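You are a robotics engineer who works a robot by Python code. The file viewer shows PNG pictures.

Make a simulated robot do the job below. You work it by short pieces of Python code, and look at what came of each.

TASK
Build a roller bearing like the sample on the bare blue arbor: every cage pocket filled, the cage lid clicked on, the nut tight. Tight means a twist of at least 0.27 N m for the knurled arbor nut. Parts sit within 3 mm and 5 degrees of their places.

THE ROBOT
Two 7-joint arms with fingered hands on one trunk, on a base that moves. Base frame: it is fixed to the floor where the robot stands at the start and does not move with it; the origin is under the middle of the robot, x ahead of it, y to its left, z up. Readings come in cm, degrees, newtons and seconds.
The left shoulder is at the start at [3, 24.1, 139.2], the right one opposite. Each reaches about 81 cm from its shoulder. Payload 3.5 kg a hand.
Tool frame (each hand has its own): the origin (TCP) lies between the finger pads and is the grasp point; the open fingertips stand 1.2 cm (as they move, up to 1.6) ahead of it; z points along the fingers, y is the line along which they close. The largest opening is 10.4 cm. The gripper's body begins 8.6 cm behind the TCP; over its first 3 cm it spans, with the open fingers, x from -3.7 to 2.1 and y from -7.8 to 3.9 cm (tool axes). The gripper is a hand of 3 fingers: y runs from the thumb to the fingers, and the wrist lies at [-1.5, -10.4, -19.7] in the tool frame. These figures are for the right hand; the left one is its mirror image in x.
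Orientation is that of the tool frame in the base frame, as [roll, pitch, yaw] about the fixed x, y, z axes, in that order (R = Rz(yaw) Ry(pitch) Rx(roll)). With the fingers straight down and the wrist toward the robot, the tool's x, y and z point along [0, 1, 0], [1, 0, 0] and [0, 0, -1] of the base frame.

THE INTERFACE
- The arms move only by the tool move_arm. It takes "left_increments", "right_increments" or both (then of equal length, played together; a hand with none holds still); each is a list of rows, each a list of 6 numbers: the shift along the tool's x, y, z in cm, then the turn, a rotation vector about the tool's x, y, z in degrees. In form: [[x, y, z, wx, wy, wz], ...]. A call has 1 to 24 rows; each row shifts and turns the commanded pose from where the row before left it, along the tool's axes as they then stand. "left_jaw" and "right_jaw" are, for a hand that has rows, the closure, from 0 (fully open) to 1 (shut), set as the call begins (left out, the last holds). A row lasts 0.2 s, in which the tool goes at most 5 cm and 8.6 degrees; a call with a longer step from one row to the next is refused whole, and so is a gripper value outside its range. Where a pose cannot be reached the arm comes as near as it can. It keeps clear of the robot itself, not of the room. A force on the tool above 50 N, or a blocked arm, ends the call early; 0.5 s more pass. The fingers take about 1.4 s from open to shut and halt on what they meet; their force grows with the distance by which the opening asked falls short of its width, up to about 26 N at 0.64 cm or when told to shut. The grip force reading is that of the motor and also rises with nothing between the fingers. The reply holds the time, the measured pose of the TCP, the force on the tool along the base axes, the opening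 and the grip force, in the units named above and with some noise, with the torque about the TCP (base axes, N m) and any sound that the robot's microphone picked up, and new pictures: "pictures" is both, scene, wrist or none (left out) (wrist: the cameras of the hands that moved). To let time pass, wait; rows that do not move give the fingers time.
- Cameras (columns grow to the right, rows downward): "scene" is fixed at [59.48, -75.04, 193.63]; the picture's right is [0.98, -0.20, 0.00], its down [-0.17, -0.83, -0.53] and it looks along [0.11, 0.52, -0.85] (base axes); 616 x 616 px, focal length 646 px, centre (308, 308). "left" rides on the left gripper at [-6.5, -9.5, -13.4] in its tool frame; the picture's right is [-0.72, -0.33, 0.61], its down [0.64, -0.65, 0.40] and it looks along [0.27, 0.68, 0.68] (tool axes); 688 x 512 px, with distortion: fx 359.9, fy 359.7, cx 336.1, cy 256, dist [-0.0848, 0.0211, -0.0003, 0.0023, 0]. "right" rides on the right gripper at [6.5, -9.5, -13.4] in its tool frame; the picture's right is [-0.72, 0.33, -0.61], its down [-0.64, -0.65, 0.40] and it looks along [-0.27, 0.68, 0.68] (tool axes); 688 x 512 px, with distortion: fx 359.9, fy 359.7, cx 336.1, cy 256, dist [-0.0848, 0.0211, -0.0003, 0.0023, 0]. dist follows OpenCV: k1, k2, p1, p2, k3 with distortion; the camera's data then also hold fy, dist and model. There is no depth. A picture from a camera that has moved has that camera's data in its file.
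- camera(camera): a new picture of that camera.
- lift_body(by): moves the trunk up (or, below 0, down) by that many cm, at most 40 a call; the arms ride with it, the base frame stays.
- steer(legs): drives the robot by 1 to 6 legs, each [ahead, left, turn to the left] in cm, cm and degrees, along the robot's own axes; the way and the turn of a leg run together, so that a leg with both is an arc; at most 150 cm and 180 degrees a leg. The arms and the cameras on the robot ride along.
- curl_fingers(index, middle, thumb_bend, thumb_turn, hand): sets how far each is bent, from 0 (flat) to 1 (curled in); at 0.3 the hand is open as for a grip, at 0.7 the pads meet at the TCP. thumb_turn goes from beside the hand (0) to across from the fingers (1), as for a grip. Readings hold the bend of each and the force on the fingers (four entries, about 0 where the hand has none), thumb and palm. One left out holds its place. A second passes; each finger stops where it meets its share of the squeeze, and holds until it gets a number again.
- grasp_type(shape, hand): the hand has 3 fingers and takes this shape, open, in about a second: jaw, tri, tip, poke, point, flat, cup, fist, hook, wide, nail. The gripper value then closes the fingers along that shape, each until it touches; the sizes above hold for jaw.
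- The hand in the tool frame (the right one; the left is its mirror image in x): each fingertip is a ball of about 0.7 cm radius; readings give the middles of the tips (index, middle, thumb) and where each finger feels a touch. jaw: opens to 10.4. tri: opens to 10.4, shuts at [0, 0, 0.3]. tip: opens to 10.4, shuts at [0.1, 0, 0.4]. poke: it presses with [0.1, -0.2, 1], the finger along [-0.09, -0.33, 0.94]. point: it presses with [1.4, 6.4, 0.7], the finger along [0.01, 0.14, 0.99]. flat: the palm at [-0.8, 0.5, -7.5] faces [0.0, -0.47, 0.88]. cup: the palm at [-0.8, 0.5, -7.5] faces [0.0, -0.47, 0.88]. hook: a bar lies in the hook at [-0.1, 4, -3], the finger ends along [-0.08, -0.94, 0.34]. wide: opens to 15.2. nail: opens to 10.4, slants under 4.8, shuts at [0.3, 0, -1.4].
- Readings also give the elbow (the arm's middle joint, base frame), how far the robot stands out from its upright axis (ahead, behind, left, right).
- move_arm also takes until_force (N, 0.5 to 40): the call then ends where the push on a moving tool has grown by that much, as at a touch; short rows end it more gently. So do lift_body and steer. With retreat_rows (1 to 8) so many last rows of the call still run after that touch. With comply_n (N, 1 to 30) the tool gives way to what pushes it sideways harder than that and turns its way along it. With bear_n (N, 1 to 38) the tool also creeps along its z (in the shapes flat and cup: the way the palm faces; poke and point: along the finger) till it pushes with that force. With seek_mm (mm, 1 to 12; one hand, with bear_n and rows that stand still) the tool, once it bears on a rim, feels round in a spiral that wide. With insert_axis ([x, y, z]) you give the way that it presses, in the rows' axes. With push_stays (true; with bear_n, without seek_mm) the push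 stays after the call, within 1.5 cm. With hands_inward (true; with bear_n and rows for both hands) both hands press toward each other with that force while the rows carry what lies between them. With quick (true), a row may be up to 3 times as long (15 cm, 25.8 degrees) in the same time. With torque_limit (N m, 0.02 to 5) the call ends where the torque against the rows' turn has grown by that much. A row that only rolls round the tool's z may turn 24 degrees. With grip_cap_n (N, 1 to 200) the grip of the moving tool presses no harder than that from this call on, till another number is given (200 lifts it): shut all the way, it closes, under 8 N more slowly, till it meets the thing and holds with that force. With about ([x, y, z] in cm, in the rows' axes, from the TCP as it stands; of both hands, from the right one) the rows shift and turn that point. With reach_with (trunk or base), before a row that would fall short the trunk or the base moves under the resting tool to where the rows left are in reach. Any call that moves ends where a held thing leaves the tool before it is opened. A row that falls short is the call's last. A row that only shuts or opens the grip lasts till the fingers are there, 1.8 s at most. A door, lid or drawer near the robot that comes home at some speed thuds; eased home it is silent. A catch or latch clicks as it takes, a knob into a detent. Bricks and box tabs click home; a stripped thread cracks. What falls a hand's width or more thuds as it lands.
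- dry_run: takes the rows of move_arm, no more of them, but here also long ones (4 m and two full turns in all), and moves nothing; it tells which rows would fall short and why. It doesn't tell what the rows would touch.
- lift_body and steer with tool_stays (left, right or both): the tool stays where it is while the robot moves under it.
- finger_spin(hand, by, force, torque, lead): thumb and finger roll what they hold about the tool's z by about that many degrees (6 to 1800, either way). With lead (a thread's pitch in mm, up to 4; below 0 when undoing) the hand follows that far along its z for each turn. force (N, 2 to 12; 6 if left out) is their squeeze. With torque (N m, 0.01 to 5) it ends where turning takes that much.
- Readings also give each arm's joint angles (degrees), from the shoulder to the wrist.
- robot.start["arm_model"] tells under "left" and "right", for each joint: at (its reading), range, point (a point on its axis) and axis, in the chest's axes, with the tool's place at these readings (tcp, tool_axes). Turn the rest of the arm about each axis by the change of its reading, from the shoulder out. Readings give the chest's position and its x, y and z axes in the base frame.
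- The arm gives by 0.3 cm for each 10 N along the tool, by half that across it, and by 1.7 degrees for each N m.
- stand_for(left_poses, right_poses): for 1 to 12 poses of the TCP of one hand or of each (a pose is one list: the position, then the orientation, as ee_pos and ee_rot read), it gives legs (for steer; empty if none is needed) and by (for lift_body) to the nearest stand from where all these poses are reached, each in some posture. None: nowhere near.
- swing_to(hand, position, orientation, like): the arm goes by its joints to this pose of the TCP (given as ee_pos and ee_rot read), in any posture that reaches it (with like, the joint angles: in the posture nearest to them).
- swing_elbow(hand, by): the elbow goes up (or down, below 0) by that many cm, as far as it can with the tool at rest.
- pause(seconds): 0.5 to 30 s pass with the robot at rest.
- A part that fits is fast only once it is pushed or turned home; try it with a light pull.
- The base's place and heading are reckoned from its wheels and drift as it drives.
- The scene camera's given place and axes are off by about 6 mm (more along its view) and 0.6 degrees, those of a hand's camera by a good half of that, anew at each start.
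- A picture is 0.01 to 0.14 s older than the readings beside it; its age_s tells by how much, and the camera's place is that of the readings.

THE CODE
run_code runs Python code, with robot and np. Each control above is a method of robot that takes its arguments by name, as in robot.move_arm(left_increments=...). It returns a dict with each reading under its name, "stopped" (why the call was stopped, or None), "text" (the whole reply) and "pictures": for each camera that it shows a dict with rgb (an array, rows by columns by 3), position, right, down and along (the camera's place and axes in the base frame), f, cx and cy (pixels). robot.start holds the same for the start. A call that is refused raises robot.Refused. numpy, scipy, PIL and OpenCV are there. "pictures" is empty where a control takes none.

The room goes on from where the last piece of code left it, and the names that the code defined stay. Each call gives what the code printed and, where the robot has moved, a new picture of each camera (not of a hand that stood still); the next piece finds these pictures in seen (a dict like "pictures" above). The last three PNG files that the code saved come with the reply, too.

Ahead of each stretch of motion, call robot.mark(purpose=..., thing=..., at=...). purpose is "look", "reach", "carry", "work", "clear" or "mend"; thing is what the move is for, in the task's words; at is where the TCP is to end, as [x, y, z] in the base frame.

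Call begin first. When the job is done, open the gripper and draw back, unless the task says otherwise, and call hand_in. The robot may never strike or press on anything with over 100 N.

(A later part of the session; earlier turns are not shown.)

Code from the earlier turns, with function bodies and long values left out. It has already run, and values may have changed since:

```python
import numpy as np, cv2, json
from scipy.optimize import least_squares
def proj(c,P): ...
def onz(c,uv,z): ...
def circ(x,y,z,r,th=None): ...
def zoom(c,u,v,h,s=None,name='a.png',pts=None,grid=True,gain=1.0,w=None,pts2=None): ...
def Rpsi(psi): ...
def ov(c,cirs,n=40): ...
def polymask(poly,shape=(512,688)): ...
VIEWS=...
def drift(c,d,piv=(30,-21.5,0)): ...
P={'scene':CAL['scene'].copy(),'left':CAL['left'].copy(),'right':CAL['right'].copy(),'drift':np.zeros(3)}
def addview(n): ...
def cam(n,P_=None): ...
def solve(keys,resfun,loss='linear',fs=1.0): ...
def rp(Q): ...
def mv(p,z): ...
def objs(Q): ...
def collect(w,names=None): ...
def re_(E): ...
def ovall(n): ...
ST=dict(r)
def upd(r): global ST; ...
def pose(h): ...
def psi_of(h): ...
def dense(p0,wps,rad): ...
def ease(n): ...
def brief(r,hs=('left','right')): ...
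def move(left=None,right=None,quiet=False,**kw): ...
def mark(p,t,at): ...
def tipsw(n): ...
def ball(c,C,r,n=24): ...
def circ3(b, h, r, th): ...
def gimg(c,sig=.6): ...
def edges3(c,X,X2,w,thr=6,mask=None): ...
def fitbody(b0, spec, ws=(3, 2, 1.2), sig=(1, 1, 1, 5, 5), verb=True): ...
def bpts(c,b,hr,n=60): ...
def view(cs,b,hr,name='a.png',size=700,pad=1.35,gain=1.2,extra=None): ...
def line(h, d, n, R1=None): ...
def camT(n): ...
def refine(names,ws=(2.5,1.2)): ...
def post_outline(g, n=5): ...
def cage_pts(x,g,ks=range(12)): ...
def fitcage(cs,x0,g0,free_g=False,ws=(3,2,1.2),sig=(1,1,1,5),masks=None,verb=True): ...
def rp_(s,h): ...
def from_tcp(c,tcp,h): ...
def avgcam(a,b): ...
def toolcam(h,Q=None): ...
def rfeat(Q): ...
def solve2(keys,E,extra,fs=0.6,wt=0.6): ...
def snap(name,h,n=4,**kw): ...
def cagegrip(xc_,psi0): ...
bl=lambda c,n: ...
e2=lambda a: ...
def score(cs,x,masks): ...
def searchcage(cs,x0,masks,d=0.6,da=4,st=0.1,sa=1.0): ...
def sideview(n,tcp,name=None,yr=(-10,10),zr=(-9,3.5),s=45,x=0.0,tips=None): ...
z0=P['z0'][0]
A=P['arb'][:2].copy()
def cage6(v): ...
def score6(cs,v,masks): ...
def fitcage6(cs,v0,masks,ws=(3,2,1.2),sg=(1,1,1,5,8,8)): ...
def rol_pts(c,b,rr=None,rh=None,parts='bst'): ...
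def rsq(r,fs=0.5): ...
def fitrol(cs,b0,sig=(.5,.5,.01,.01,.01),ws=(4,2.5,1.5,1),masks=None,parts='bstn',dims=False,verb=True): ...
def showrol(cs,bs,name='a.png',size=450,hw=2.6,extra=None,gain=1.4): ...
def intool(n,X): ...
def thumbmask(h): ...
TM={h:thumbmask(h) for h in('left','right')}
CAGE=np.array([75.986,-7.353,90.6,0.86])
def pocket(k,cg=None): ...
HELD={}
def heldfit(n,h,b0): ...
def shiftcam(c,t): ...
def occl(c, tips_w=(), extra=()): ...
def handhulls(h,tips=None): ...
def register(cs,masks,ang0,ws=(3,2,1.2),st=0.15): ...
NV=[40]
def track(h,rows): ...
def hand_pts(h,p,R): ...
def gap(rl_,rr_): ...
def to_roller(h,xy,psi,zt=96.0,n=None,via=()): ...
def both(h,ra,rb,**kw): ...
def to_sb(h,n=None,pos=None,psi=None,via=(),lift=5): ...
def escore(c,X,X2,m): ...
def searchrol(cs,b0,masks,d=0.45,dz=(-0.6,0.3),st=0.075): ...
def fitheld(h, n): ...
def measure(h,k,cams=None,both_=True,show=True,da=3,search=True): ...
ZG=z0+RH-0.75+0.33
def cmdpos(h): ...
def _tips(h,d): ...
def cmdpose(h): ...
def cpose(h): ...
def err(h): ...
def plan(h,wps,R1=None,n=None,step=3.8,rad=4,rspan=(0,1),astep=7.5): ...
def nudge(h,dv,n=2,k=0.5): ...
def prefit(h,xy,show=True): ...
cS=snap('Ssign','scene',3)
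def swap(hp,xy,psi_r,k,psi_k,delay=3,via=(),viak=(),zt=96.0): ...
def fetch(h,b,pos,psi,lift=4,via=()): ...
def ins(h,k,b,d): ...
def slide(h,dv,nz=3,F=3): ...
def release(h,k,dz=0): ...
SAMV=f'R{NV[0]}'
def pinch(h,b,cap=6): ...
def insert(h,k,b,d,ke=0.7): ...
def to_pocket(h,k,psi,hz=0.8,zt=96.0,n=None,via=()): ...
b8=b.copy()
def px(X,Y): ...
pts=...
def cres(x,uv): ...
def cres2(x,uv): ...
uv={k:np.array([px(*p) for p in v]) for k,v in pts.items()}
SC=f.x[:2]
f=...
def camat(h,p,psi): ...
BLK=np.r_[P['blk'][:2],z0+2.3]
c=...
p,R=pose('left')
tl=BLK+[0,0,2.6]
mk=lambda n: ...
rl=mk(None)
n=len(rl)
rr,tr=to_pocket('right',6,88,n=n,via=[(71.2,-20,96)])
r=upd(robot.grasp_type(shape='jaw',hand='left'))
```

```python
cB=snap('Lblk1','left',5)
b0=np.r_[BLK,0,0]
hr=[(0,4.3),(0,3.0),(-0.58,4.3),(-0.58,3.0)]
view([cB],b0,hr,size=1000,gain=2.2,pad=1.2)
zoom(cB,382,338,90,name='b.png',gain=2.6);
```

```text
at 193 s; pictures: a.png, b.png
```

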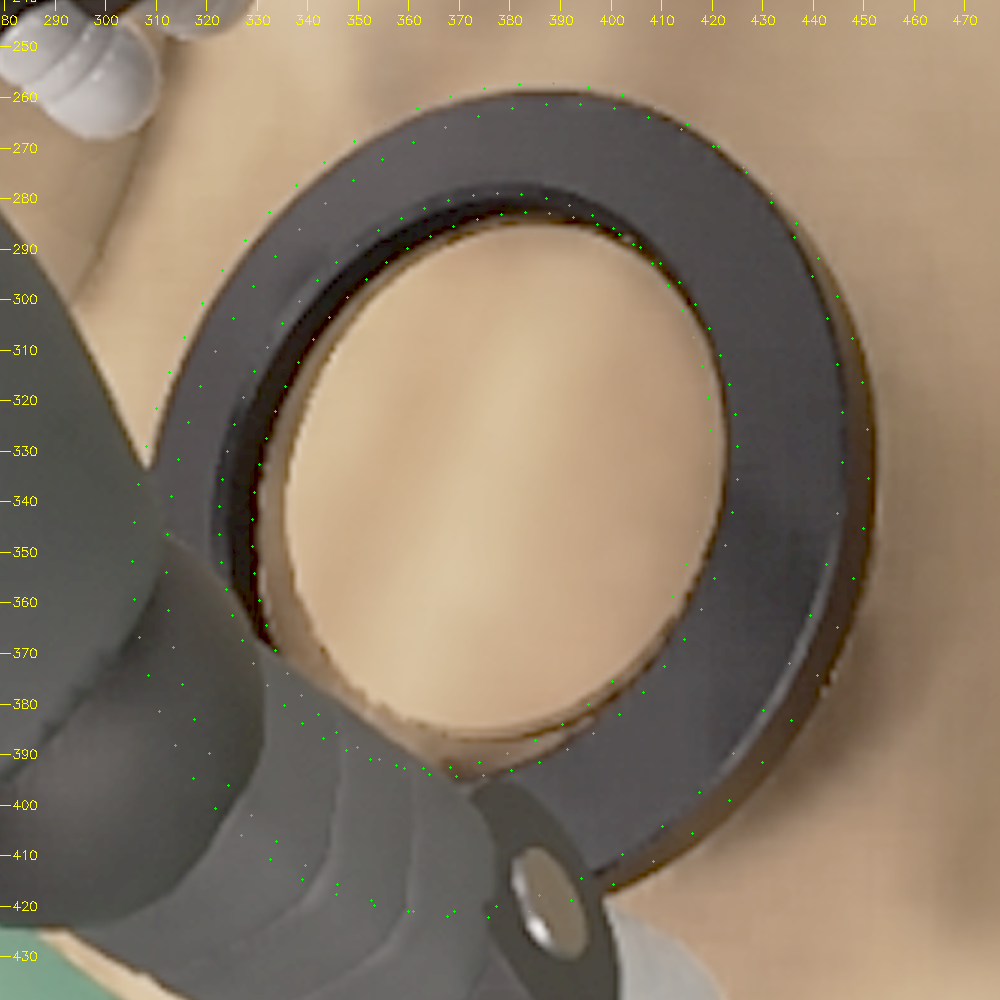

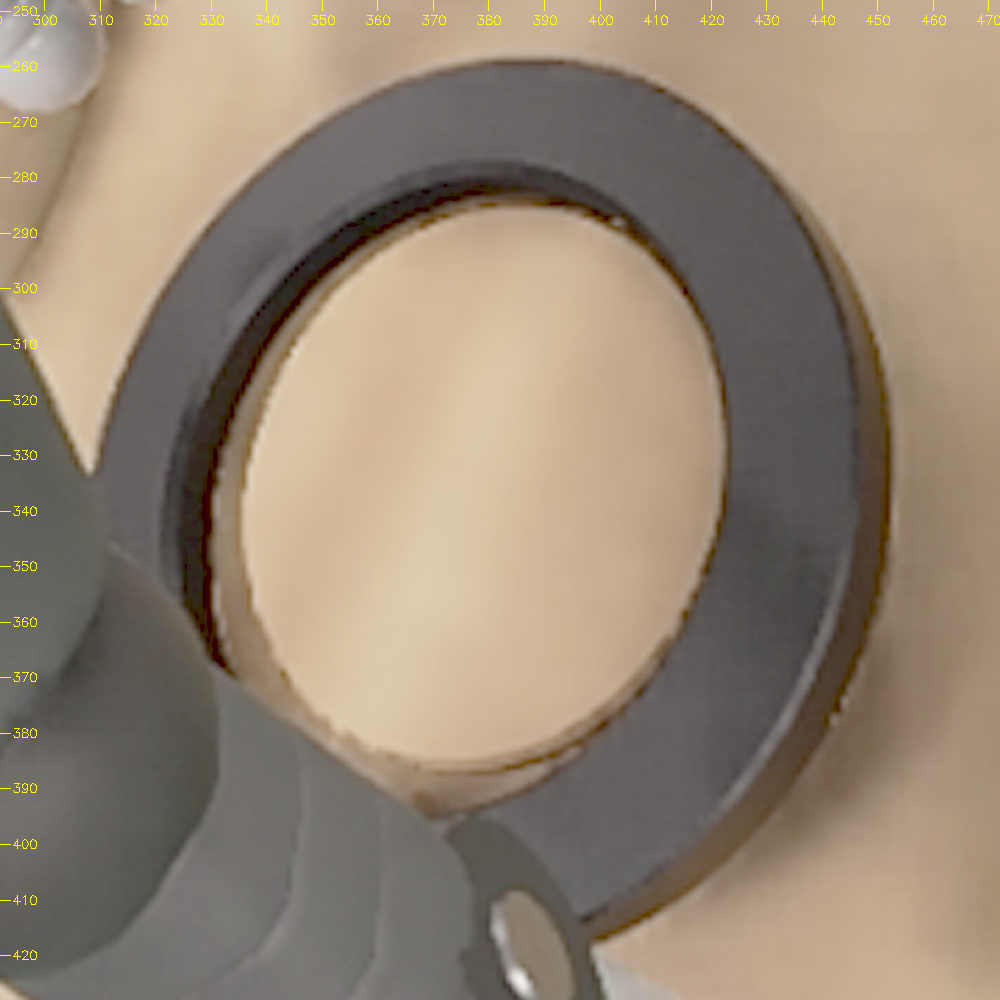

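```python
MLj=polymask([[(0,150),(240,150),(335,225),(315,275),(290,300),(312,335),(375,385),(430,430),(430,480),(350,470),(0,512)]]) if False else None
m=np.zeros((512,688),np.uint8);cv2.fillPoly(m,[np.array([(0,150),(240,150),(335,225),(315,275),(290,295),(315,335),(378,390),(402,410),(430,430),(430,480),(350,480),(0,512)])],1);MLj=m>0
bB=fitbody(np.r_[BLK,0,0],[(cB,0,4.27,'far',MLj),(cB,-0.58,4.27,'near',MLj)],sig=(1,1,.01,.01,.01),ws=(4,3,2,1.2))
bB2=fitbody(np.r_[BLK,0,0],[(cB,0,4.27,'far',MLj),(cB,-0.58,4.27,'near',MLj)],sig=(1,1,1,.01,.01),ws=(4,3,2,1.2))
view([cB],bB,[(0,4.27),(-0.58,4.27),(-0.1,3.02)],size=700,gain=2.2,pad=1.2)
print(pose('left'),ST['left_fingertips'],ST['left_gripper_width'],err('left'))
```

```text
body [56.58  37.21  88.102 -0.    -0.001] n 65 med 0.44
body [56.506 37.223 88.227  0.    -0.   ] n 62 med 0.24
(array([56.42, 37.13, 90.7 ]), array([[ 0.345,  0.938,  0.003],
       [ 0.938, -0.345, -0.003],
       [-0.002,  0.003, -1.   ]])) [[-0.54, 5.67, 0.31], [1.08, 5.6, 0.44], [-0.02, -5.83, 0.19]] 9.42 [-0.417 -0.04  -0.055]
at 197 s; pictures: scene, a.png
```

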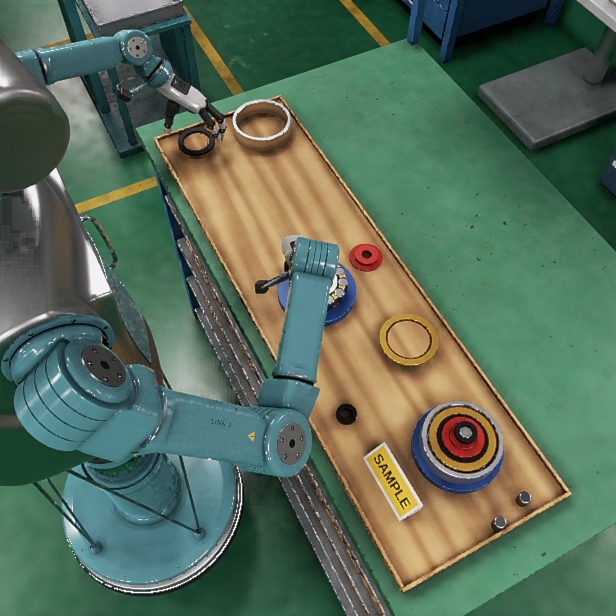

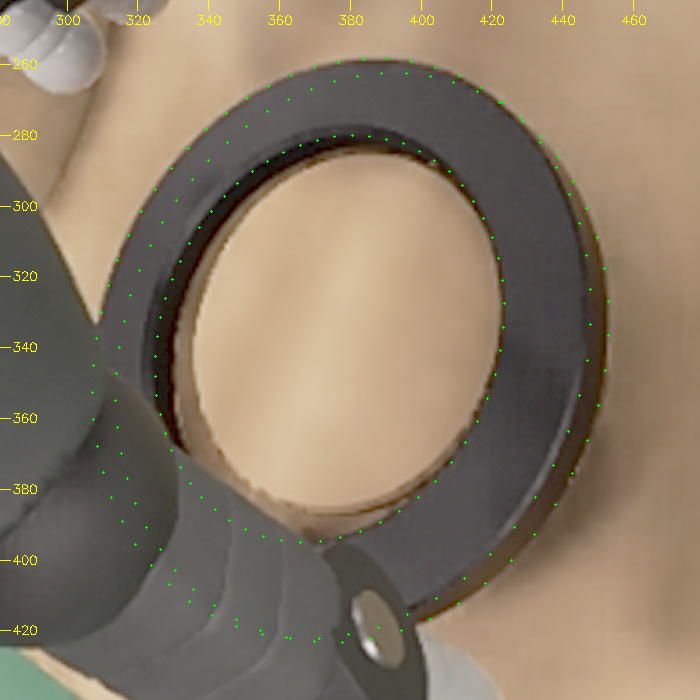

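```python
BLK=np.array([56.57,37.21,88.12]);R=Rpsi(-20)
tg=np.r_[(BLK-R@[0.13,-0.08,0])[:2],88.29]-0.4*err('left')*[1,1,0]
mark('reach','black ring',tg)
r=move(left=plan('left',[tg],R,n=3),left_jaw=0.0)
print(r['right_finger forces'],r['right_gripper_width'])
cB2=snap('Lblk2','left',3)
bB=fitbody(np.r_[BLK,0,0],[(cB2,0,4.27,'far',None),(cB2,-0.58,4.27,np.arange(-150,-40,4)+0.0,None)],sig=(1,1,.01,.01,.01),ws=(3,2,1.2))
p,R=pose('left');print('in tool',R.T@(bB[:3]-p))
view([cB2],bB,[(0,4.27),(-0.58,4.27),(-0.1,3.02)],size=800,gain=2.0,pad=1.45)
```

```text
t 198.3 stopped: None
  left [56.59 37.19 88.19] rot [179.8, 0.1, 69.8] F [-0.9, 0.0, -0.1] T [0.0, 0.03, -0.02] w 9.51 gf 0.0 ff [0.1, 0.1, 0.0, 0.0, 0.0, 0.0]
     tips [[-0.58, 5.9, 0.27], [1.08, 5.86, 0.46], [0.01, -5.97, 0.08]] q [9.6, 59.4, -11.1, 75.1, 92.7, -55.2, -57.7] el [23.65, 28.6, 114.55]
  > right_touch: [[0.11, 0.74, 0.5], -, [0.11, -1.28, 0.32]]
  > left joints allow a turn about the tool's z of: [60.0, -220.0]
[6.2, 0.1, 0.0, 0.0, 6.3, 0.0] 1.12
body [56.666 37.271 88.121  0.    -0.   ] n 45 med 0.24
in tool [0.102 0.043 0.069]
at 200 s; pictures: scene, left, a.png
```

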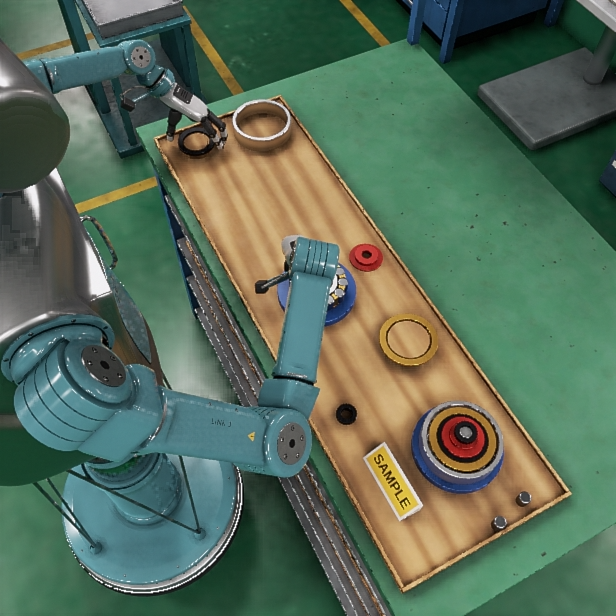

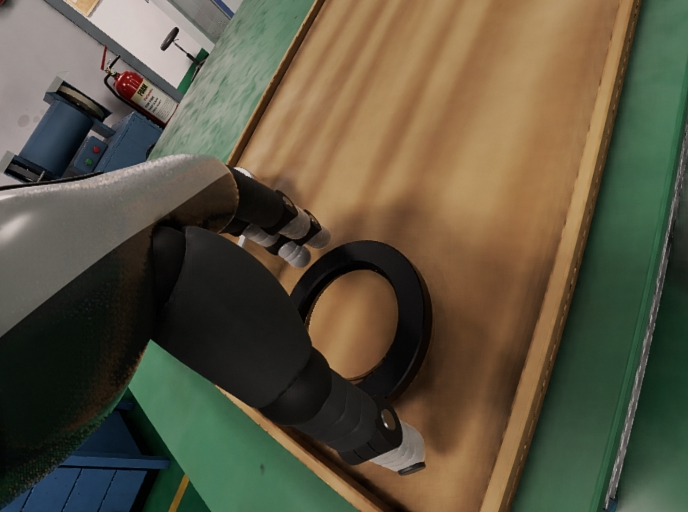

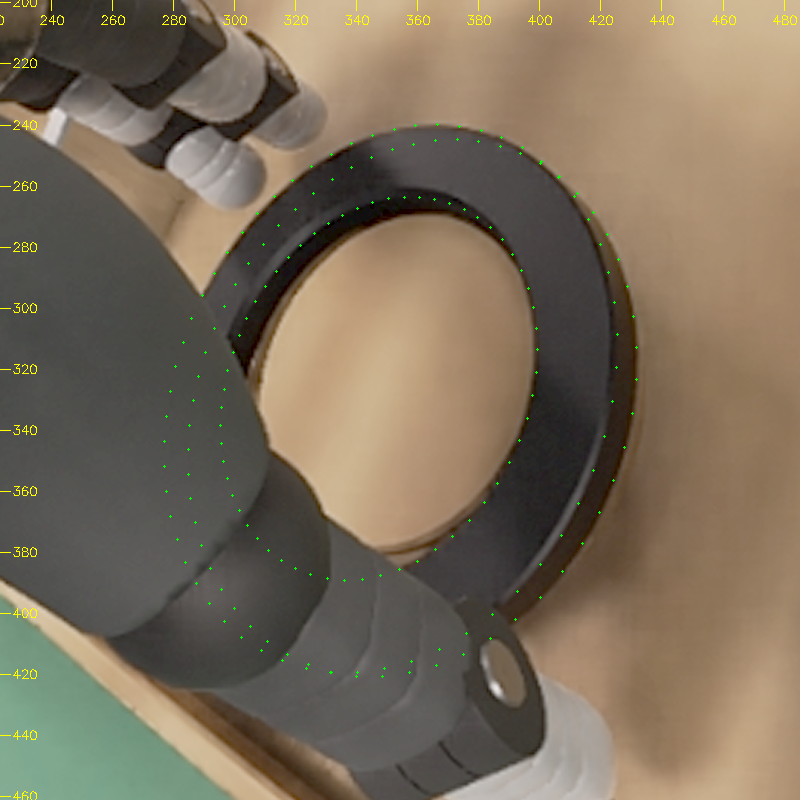

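```python
mark('reach','black ring',pose('left')[0])
r=move(left=np.zeros((1,6)),left_jaw=0.4,grip_cap_n=8)
print(r['right_finger forces'],r['right_gripper_width'])
cB3=snap('Lblk3','left',3)
bB3=fitbody(bB,[(cB3,0,4.27,np.arange(-110,-40,3)+0.0,None),(cB3,-0.58,4.27,np.arange(-190,-125,3)+0.0,None),(cB3,-0.1,3.02,np.arange(-200,-110,4)+0.0,None)],sig=(1,1,.05,1,1),ws=(3,2,1.2))
p,R=pose('left');print('in tool',R.T@(bB3[:3]-p))
view([cB3],bB3,[(0,4.27),(-0.58,4.27),(-0.1,3.02)],size=800,gain=2.0,pad=1.45)
```

```text
t 201.6 stopped: None
  left [56.53 37.19 88.13] rot [179.9, 0.1, 69.8] F [-1.6, -1.1, 0.3] T [0.01, 0.03, -0.05] w 7.77 gf 7.5 ff [6.3, 1.5, 0.0, 0.0, 8.7, 0.0]
     tips [[-0.57, 4.81, 0.43], [1.16, 4.91, 0.42], [0.04, -4.78, 0.27]] q [9.5, 59.5, -11.1, 75.2, 92.7, -55.2, -57.6] el [23.67, 28.95, 114.49]
  > left_mean force: [-0.29, 0.16, -0.06]
  > left_touch: [[-0.54, 4.32, 0.26], [0.95, 4.29, 0.38], [0.03, -4.1, 0.28]]
  > right_mean force: [-0.29, 0.12, -0.77]
  > right_touch: [[0.05, 0.72, 0.31], -, [0.09, -1.32, 0.27]]
  > left joints allow a turn about the tool's z of: [60.0, -220.0]
[5.9, 0.1, 0.1, 0.0, 6.1, 0.0] 1.24
body [56.642 37.281 88.13   0.003 -0.169] n 58 med 0.22
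in tool [ 0.124  0.074 -0.   ]
at 202 s; pictures: scene, left, a.png
```

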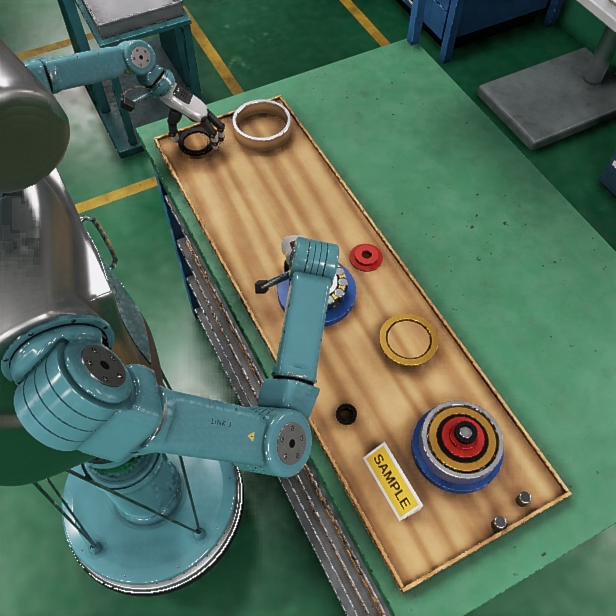

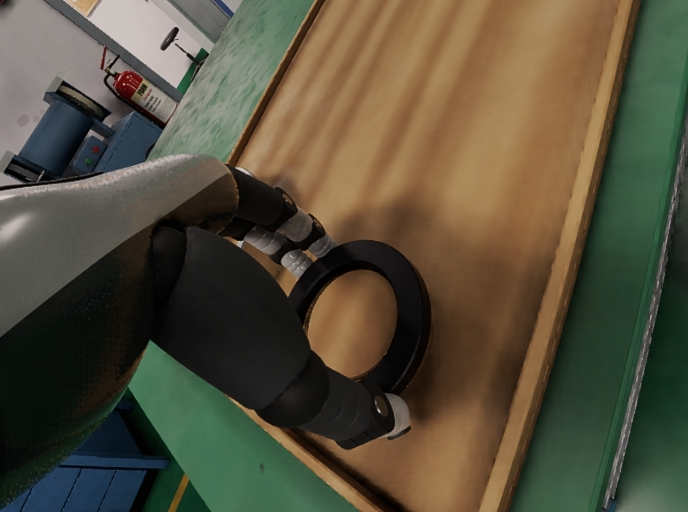

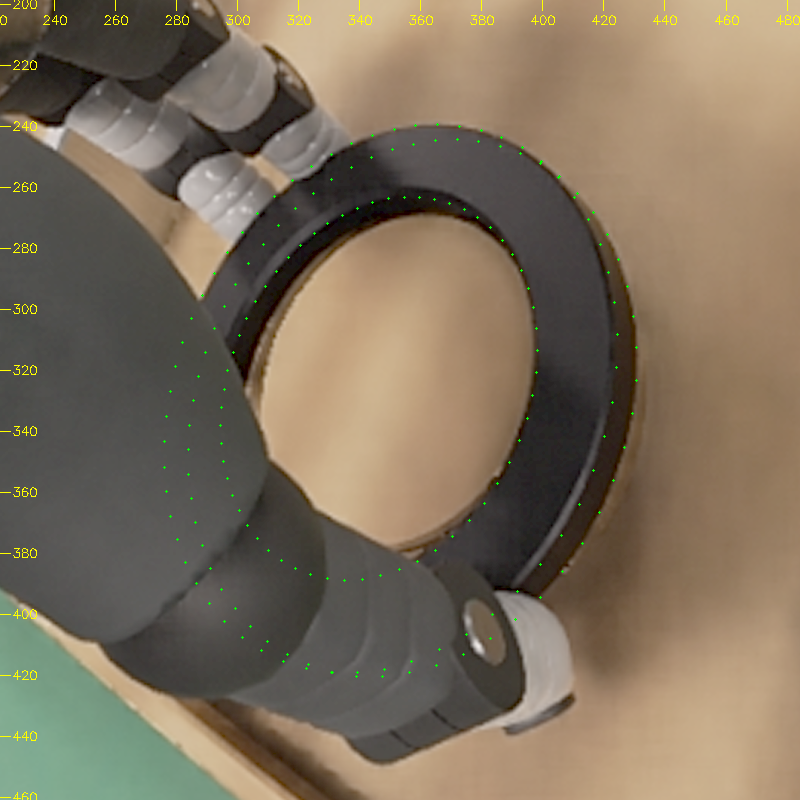

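```python
HB_=R.T@(bB3[:3]-p)
p,R=pose('left');tg=np.array([66.5,12.0,96.0])
rows=plan('left',[p+[0,0,5],tg],-40,rad=2.5,step=3.4,rspan=(.2,1))
print(gap(rows,np.zeros_like(rows)).min())
mark('carry','black ring',tg)
r=move(left=rows)
cL=snap('Lblk4','left',3);cR=snap('R6a','right',3)
p,R=pose('left');cen=p+R@HB_
def hull_mask(c,X,grow=4):
    m=np.zeros((512,688),np.uint8);cv2.fillConvexPoly(m,cv2.convexHull(proj(c,X).astype(np.int32)),1);return cv2.dilate(m,np.ones((2*grow+1,2*grow+1),np.uint8))>0
TM0=dict(TM);TM['left']=MLj|TM0['left']|hull_mask(cL,np.vstack([circ(*cen,4.3),circ(*cen[:2],cen[2]-.6,4.3)]))
b,d,cs=measure('right',6,cams=[cR,cL],search=False)
```

```text
11.1
t 204.4 stopped: None
  left [66.57 12.14 96.12] rot [-179.9, -0.1, 50.0] F [-0.5, -0.4, -2.2] T [0.01, 0.02, 0.04] w 7.77 gf 7.4 ff [6.6, 2.1, 0.0, 0.0, 8.7, 0.0]
     tips [[-0.57, 4.81, 0.43], [1.16, 4.91, 0.42], [0.0, -4.55, 0.37]] q [30.3, 45.4, -31.4, 106.3, 67.3, -68.9, -23.9] el [32.91, 26.01, 110.94]
  > left_touch: [[-0.45, 4.28, 0.27], [0.99, 4.29, 0.43], [-0.01, -4.1, 0.29]]
  > right_touch: [[0.09, 0.77, 0.42], -, [-0.02, -1.34, 0.33]]
  > left joints allow a turn about the tool's z of: [160.0, -120.0]
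register ang -0.23 [ 0.124 -0.067  0.001  0.014 -0.075  0.048] n [99, 115] med 0.34
roller [71.322 -8.582 91.376  0.815  1.012] n [24, 22] med 0.32
pocket 6 at 194.8: offset [0.074 0.02 ] radial -0.08 tang -0.00 height 0.78 tilt [0.815 1.012]  held [ 0.145 -0.174  2.016] (was [-0.024 -0.138  2.103])
at 204 s; pictures: scene, left, a.png
```

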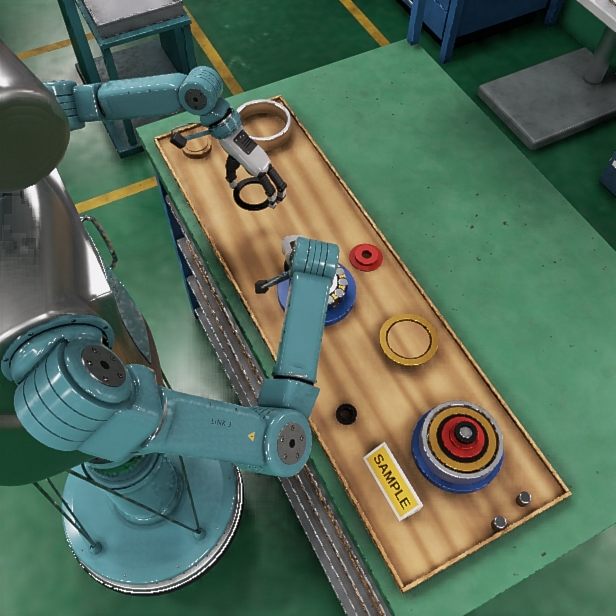

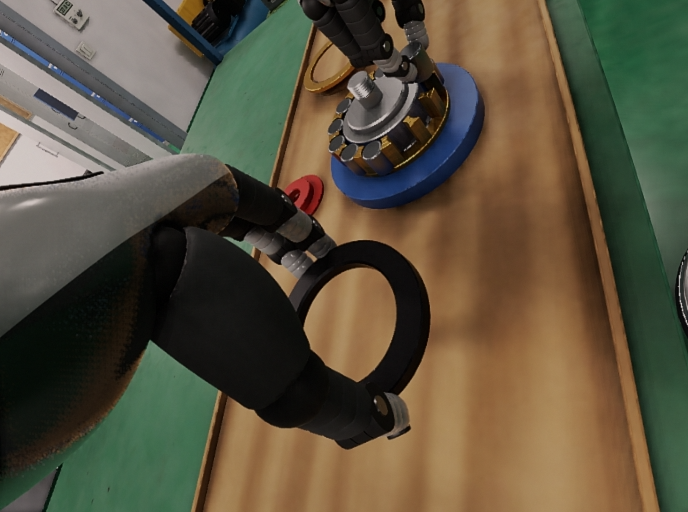

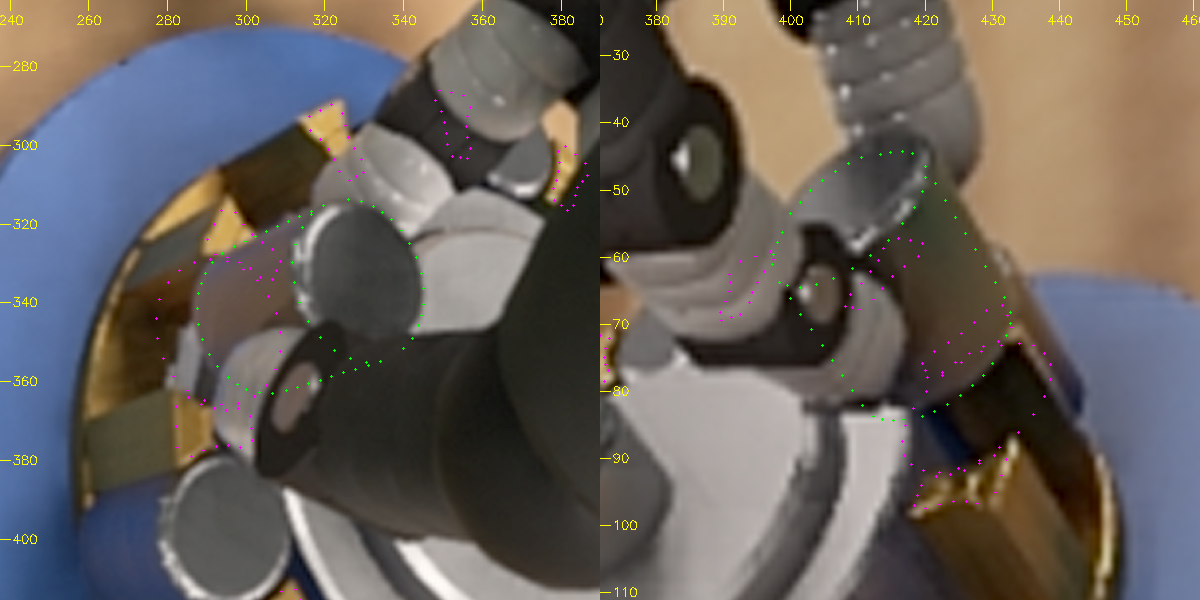

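```python
b1,d1,cs=measure('right',6,cams=[cR,cL],search=True);print(err('right'))
```

```text
register ang -0.22 [ 0.125 -0.066 -0.     0.013 -0.074  0.049] n [99, 114] med 0.33
roller [71.232 -8.689 91.488 -0.675  1.022] n [28, 42] med 0.42
pocket 6 at 194.8: offset [-0.016 -0.086] radial 0.04 tang 0.08 height 0.89 tilt [-0.675  1.022]  held [ 0.234 -0.285  1.904] (was [ 0.145 -0.174  2.016])
[ 0.066  0.069 -0.138]
at 204 s; pictures: scene, a.png
```

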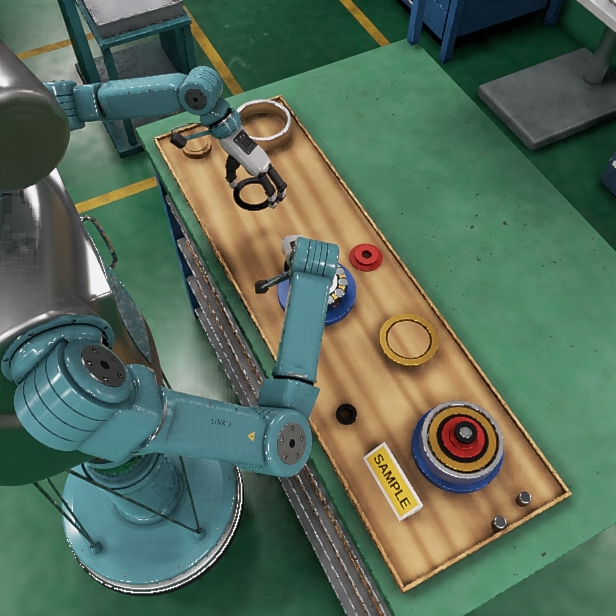

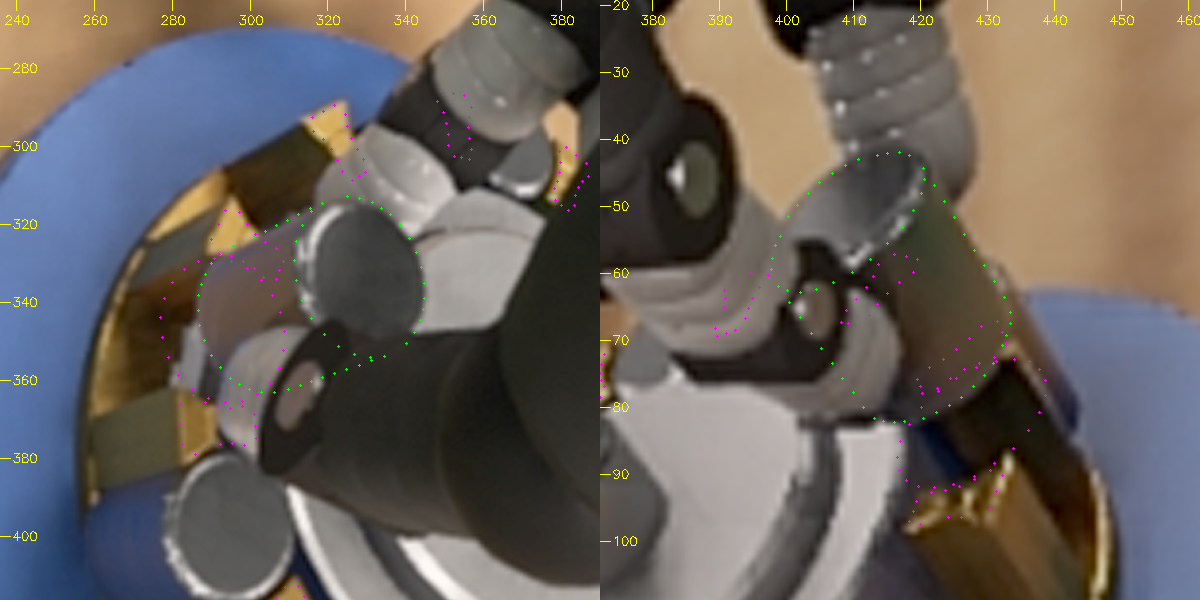

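```python
r,dep=ins('right',6,b1,d1*0.8)
if dep<0.4 or r['stopped']: b,d,cs=measure('right',6,search=False)
else: release('right',6)
```

```text
insert right asked [ 0.059  0.117 -1.631] got [-0.19  0.01 -1.45] F [0.5, 0.4, -0.2] None
depth 0.56
released 3.92 []
at 208 s; pictures: scene, right
```

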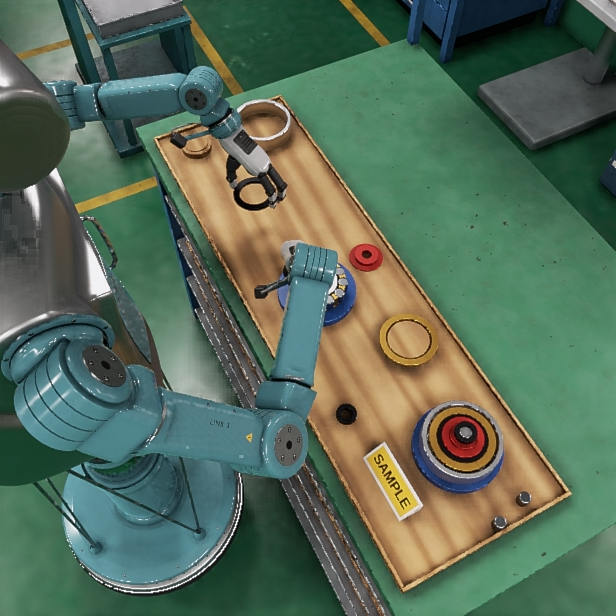

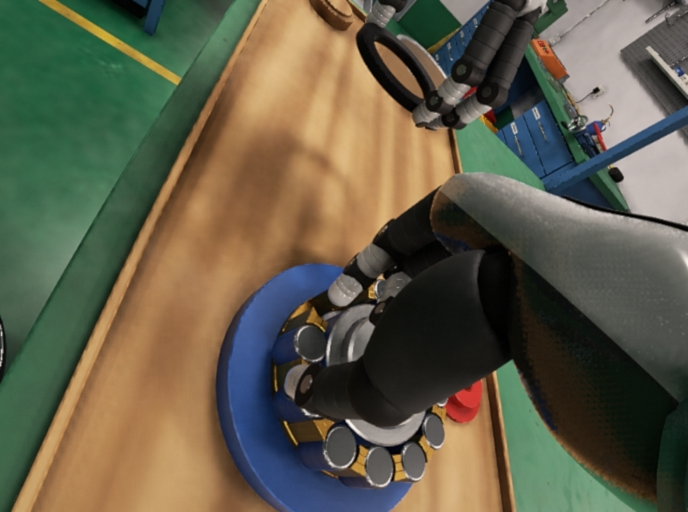

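```python
sw=onz(cS,np.array([[404,586],[565,492]],float),z0+1.2);n_=e2(106.5)
print('side wall',sw[:,:2]@n_,P['r10']@n_,P['r11']@n_)
rows,tg=to_roller('right',P['r10'],20,zt=98.5,via=[(93.5,-54,98.0)])
tg2=tg+[0,0,0.12]
p,R=pose('right');rows=plan('right',[np.r_[p[:2],98.0],(93.5,-53.5,98.5),np.r_[tg[:2],94.0],tg2],20,rad=3.5,step=4.3,rspan=(.12,.8))
t=robot.dry_run(right_increments=rows.tolist())['text'];print(len(rows),t[:300])
assert t.startswith('every row is in reach')
mark('reach','roller',tg2)
r=move(right=rows,quiet=True);print(r['stopped'],pose('right')[0]-tg2,r['right_ft_force'])
b,o=prefit('right',P['r10'])
```

```text
side wall [-83.04  -83.002] -82.06578677266396 -80.70555925006927
18 every row is in reach
right fingertips at the last pose, as now bent (base frame): [[98.4, -56.3, 87.5], [95.9, -58.1, 92.6], [93.4, -58.1, 87.6]]
None [-0.107  0.207 -0.107] [0.2, -0.6, -0.1]
roller [ 96.088 -56.935  85.797   0.      0.   ] n [32] med 0.3
roller in tool [-0.062  0.229  1.943]
at 212 s; pictures: scene, right, a.png
```

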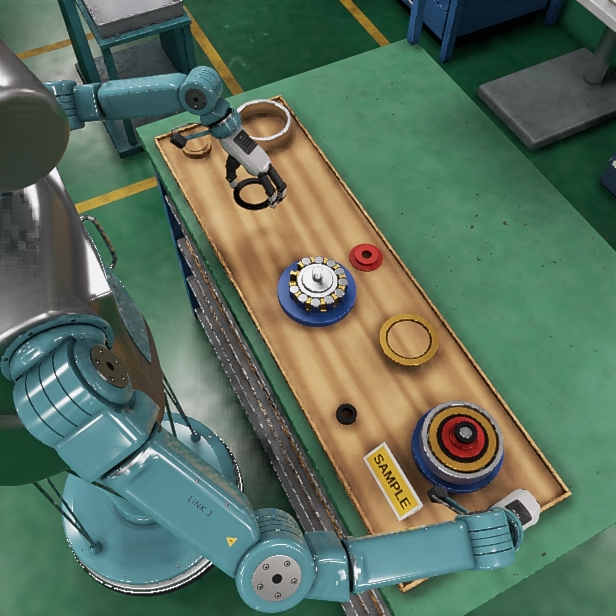

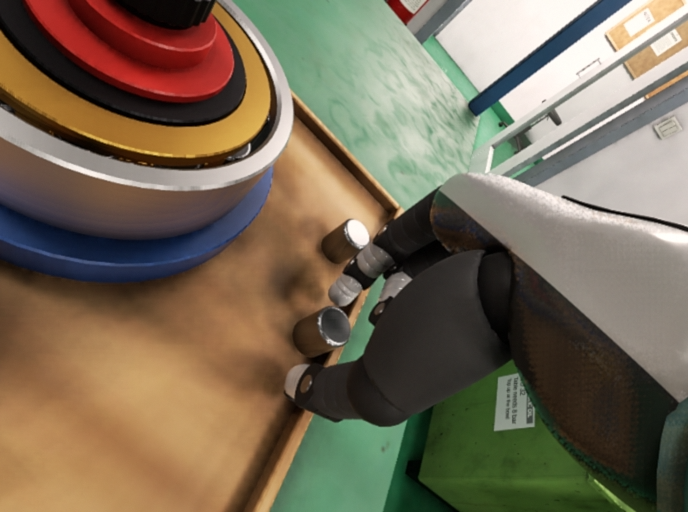

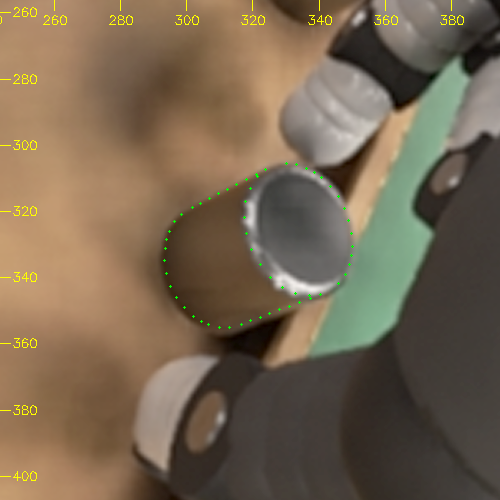

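```python
SAMV2=f'R{NV[0]}';c=cam(SAMV2)
b11=fitrol([c],searchrol([c],np.r_[P['r11'],z0,0,0],[TM['right']],d=0.6,dz=(0,0)),masks=[TM['right']],ws=(2,1.5,1))
r,bb=pinch('right',b)
HELD['right']=HELD['right']+[0.08,-0.12,-0.05]
def carry_far(k,psi):
    q,a=pocket(k);Rg=Rpsi(psi);tg=np.r_[q,CAGE[2]+0.8]-Rg@HELD['right'];p,R=pose('right')
    rows=plan('right',[np.r_[p[:2],99.0],(73.5,-16,98.0),np.r_[tg[:2],96.5],tg],Rg,rad=3,step=4.0,rspan=(.15,.85))
    g=gap(np.zeros_like(rows),rows);print(len(rows),'gap',g.min());assert g.min()>2.5
    t=robot.dry_run(right_increments=rows.tolist())['text'];assert t.startswith('every row is in reach'),t
    mark('carry','roller',tg)
    r=move(right=rows,quiet=True);print(r['stopped'],pose('right')[0]-tg,r['right_finger forces'],r['left_finger forces'])
    return r
r=carry_far(4,50)
b,d,cs=measure('right',4,search=False)
```

```text
roller [101.408 -53.936  85.798   0.      0.   ] n [45] med 0.4
pinch w 1.63 ff [5.1, 0.0, 0.0, 0.1, 5.2, 0.1] tips [[0.09, 1.72, 0.4], [-0.93, -0.31, -5.16], [-0.03, -1.27, 0.27]]
roller [ 96.202 -56.882  85.797   0.      0.   ] n [20] med 0.43
held right [-0.035  0.338  1.994]
shift [0.114 0.053]
20 gap 8.0
None [-0.228  0.281 -0.034] [4.9, 0.0, 0.0, 0.0, 4.9, 0.0] [7.2, 1.5, 0.1, 0.0, 8.7, 0.1]
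register ang -0.13 [ 0.126 -0.067 -0.128  0.106 -0.105 -0.072] n [98, 116] med 0.3
roller [72.285 -3.746 91.155 -1.373  1.446] n [24, 45] med 0.37
pocket 4 at 134.9: offset [-0.245  0.134] radial 0.27 tang 0.08 height 0.55 tilt [-1.373  1.446]  held [0.1   0.051 2.028] (was [0.045 0.218 1.944])
at 218 s; pictures: scene, right, a.png
```

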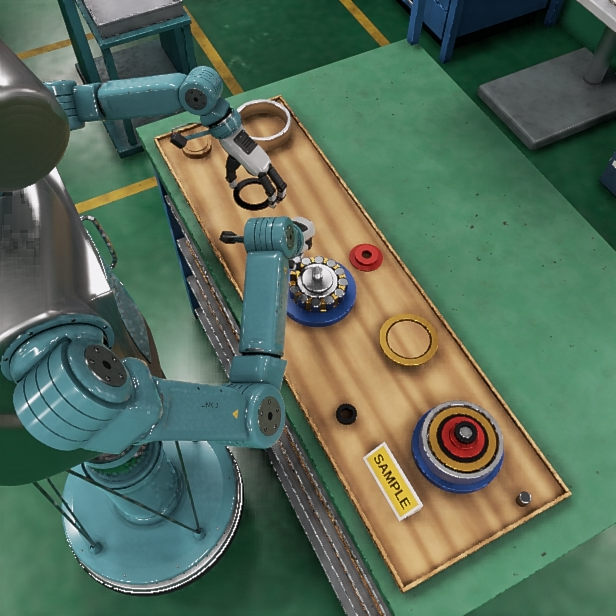

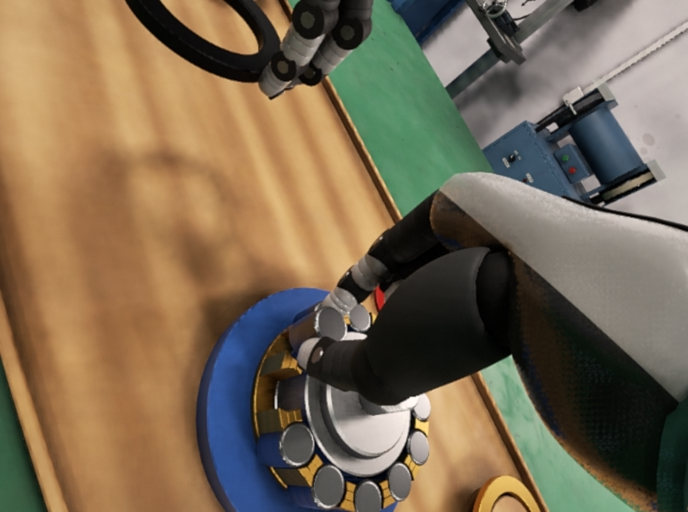

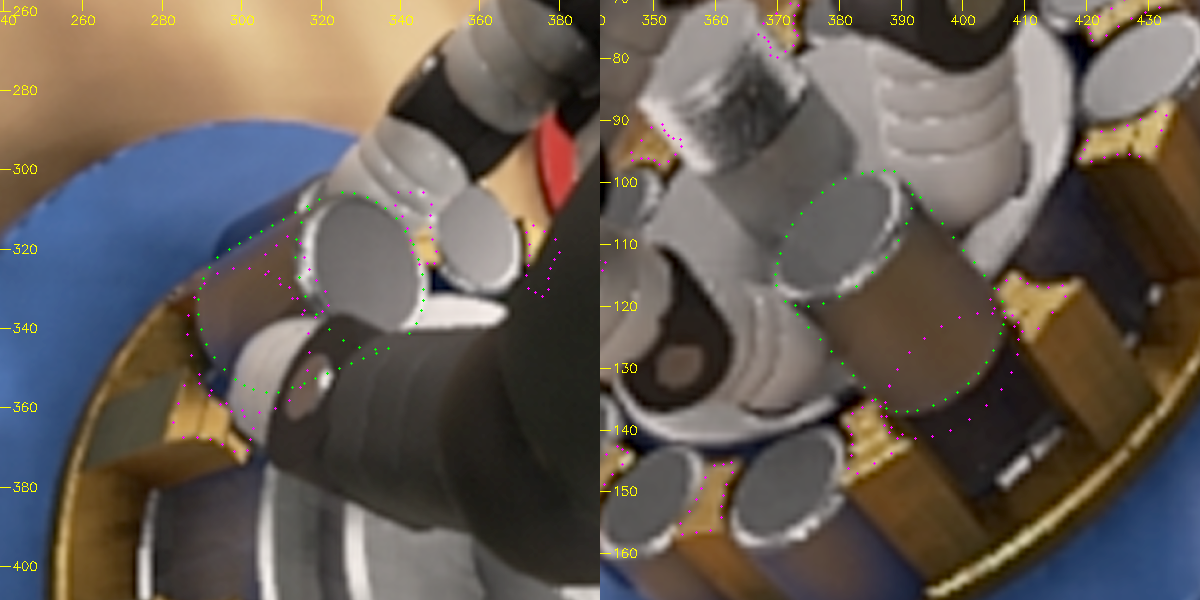

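```python
print(err('right'))
r,dep=ins('right',4,b,d)
if dep<0.4 or r['stopped']: b,d,cs=measure('right',4,search=False)
else: release('right',4)
```

```text
[-0.247  0.314 -0.065]
insert right asked [ 0.072  0.086 -1.385] got [ 0.3  -0.16 -1.52] F [0.2, 0.3, -1.6] None
depth 0.97
released 3.82 []
at 221 s; pictures: scene, right
```

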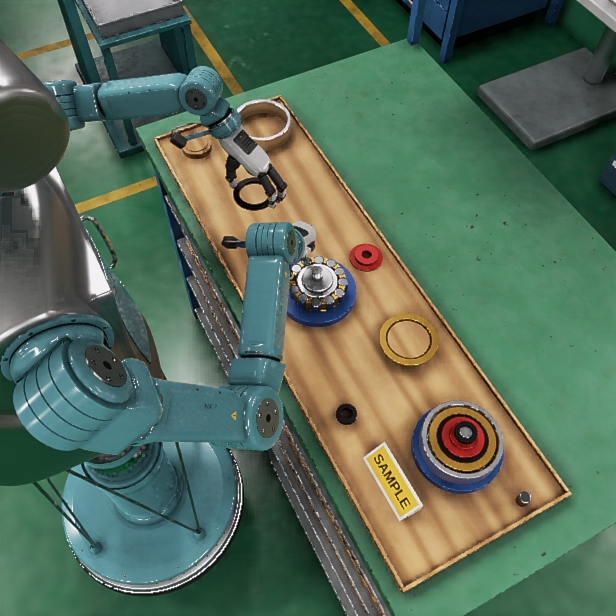

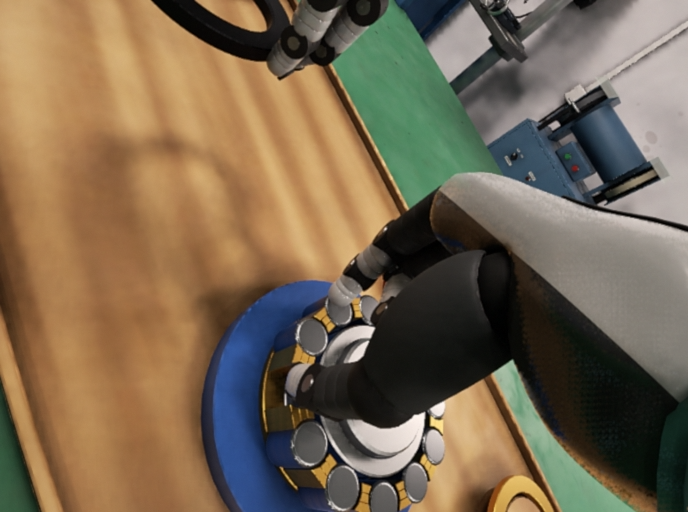

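```python
P['r11']=np.array([101.36,-54.05]);tg2=np.r_[P['r11'],ZG+0.08]
p,R=pose('right');rows=plan('right',[np.r_[p[:2],98.5],(100.3,-52.0,99.0),np.r_[tg2[:2],94.0],tg2],25,rad=3.2,step=4.3,rspan=(.12,.8))
t=robot.dry_run(right_increments=rows.tolist())['text'];print(len(rows),t[:300],gap(np.zeros_like(rows),rows).min())
assert t.startswith('every row is in reach')
mark('reach','roller',tg2)
r=move(right=rows,quiet=True);print(r['stopped'],pose('right')[0]-tg2,r['right_ft_force'])
b,o=prefit('right',P['r11'])
```

```text
19 every row is in reach
right fingertips at the last pose, as now bent (base frame): [[103.8, -52.9, 87.4], [101.4, -55.0, 92.6], [98.9, -55.2, 87.5]] 8.0
None [-0.06   0.17   0.233] [0.2, -0.2, 0.2]
roller [101.364 -53.997  85.797   0.     -0.   ] n [26] med 0.23
roller in tool [-0.137  0.008  2.243]
at 226 s; pictures: scene, right, a.png
```

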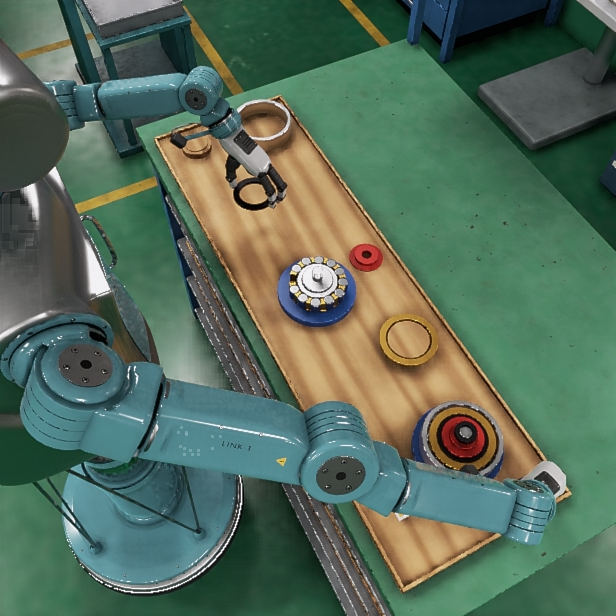

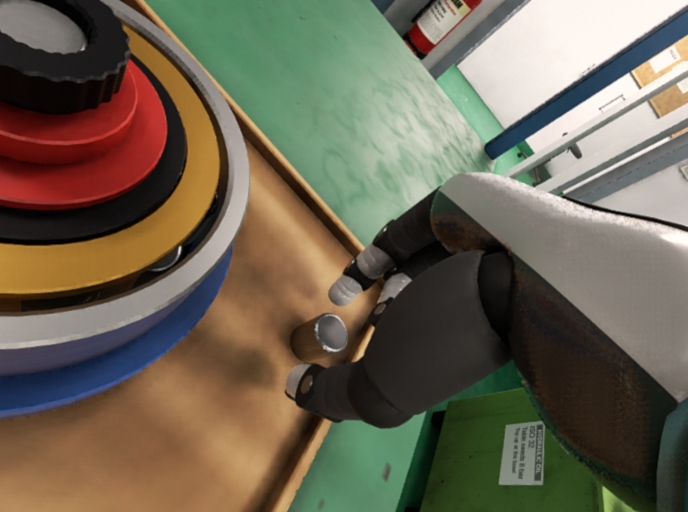

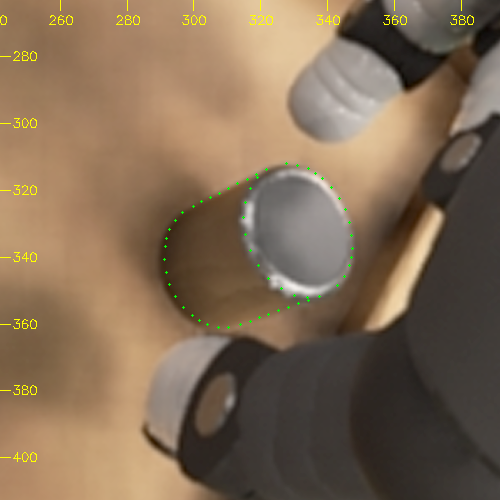

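```python
SAMV3=f'R{NV[0]}'
r,bb=pinch('right',b)
HELD['right']=HELD['right']+[0.08,-0.12,-0.03]
r=carry_far(5,70)
b,d,cs=measure('right',5,search=False)
```

```text
pinch w 2.65 ff [0.0, 0.0, 0.0, 0.0, 0.0, 0.0] tips [[-0.01, 2.07, 0.41], [-0.9, -0.38, -4.82], [-0.03, -2.09, 0.29]]
Traceback (most recent call last):
  File "code139", line 2, in <module>
    r,bb=pinch('right',b)
         ~~~~~^^^^^^^^^^^
  File "code114", line 12, in pinch
    assert ff[0]>3.5 and ff[4]>3.5
           ^^^^^^^^^^^^^^^^^^^^^^^
AssertionError
at 227 s; pictures: scene, right
```

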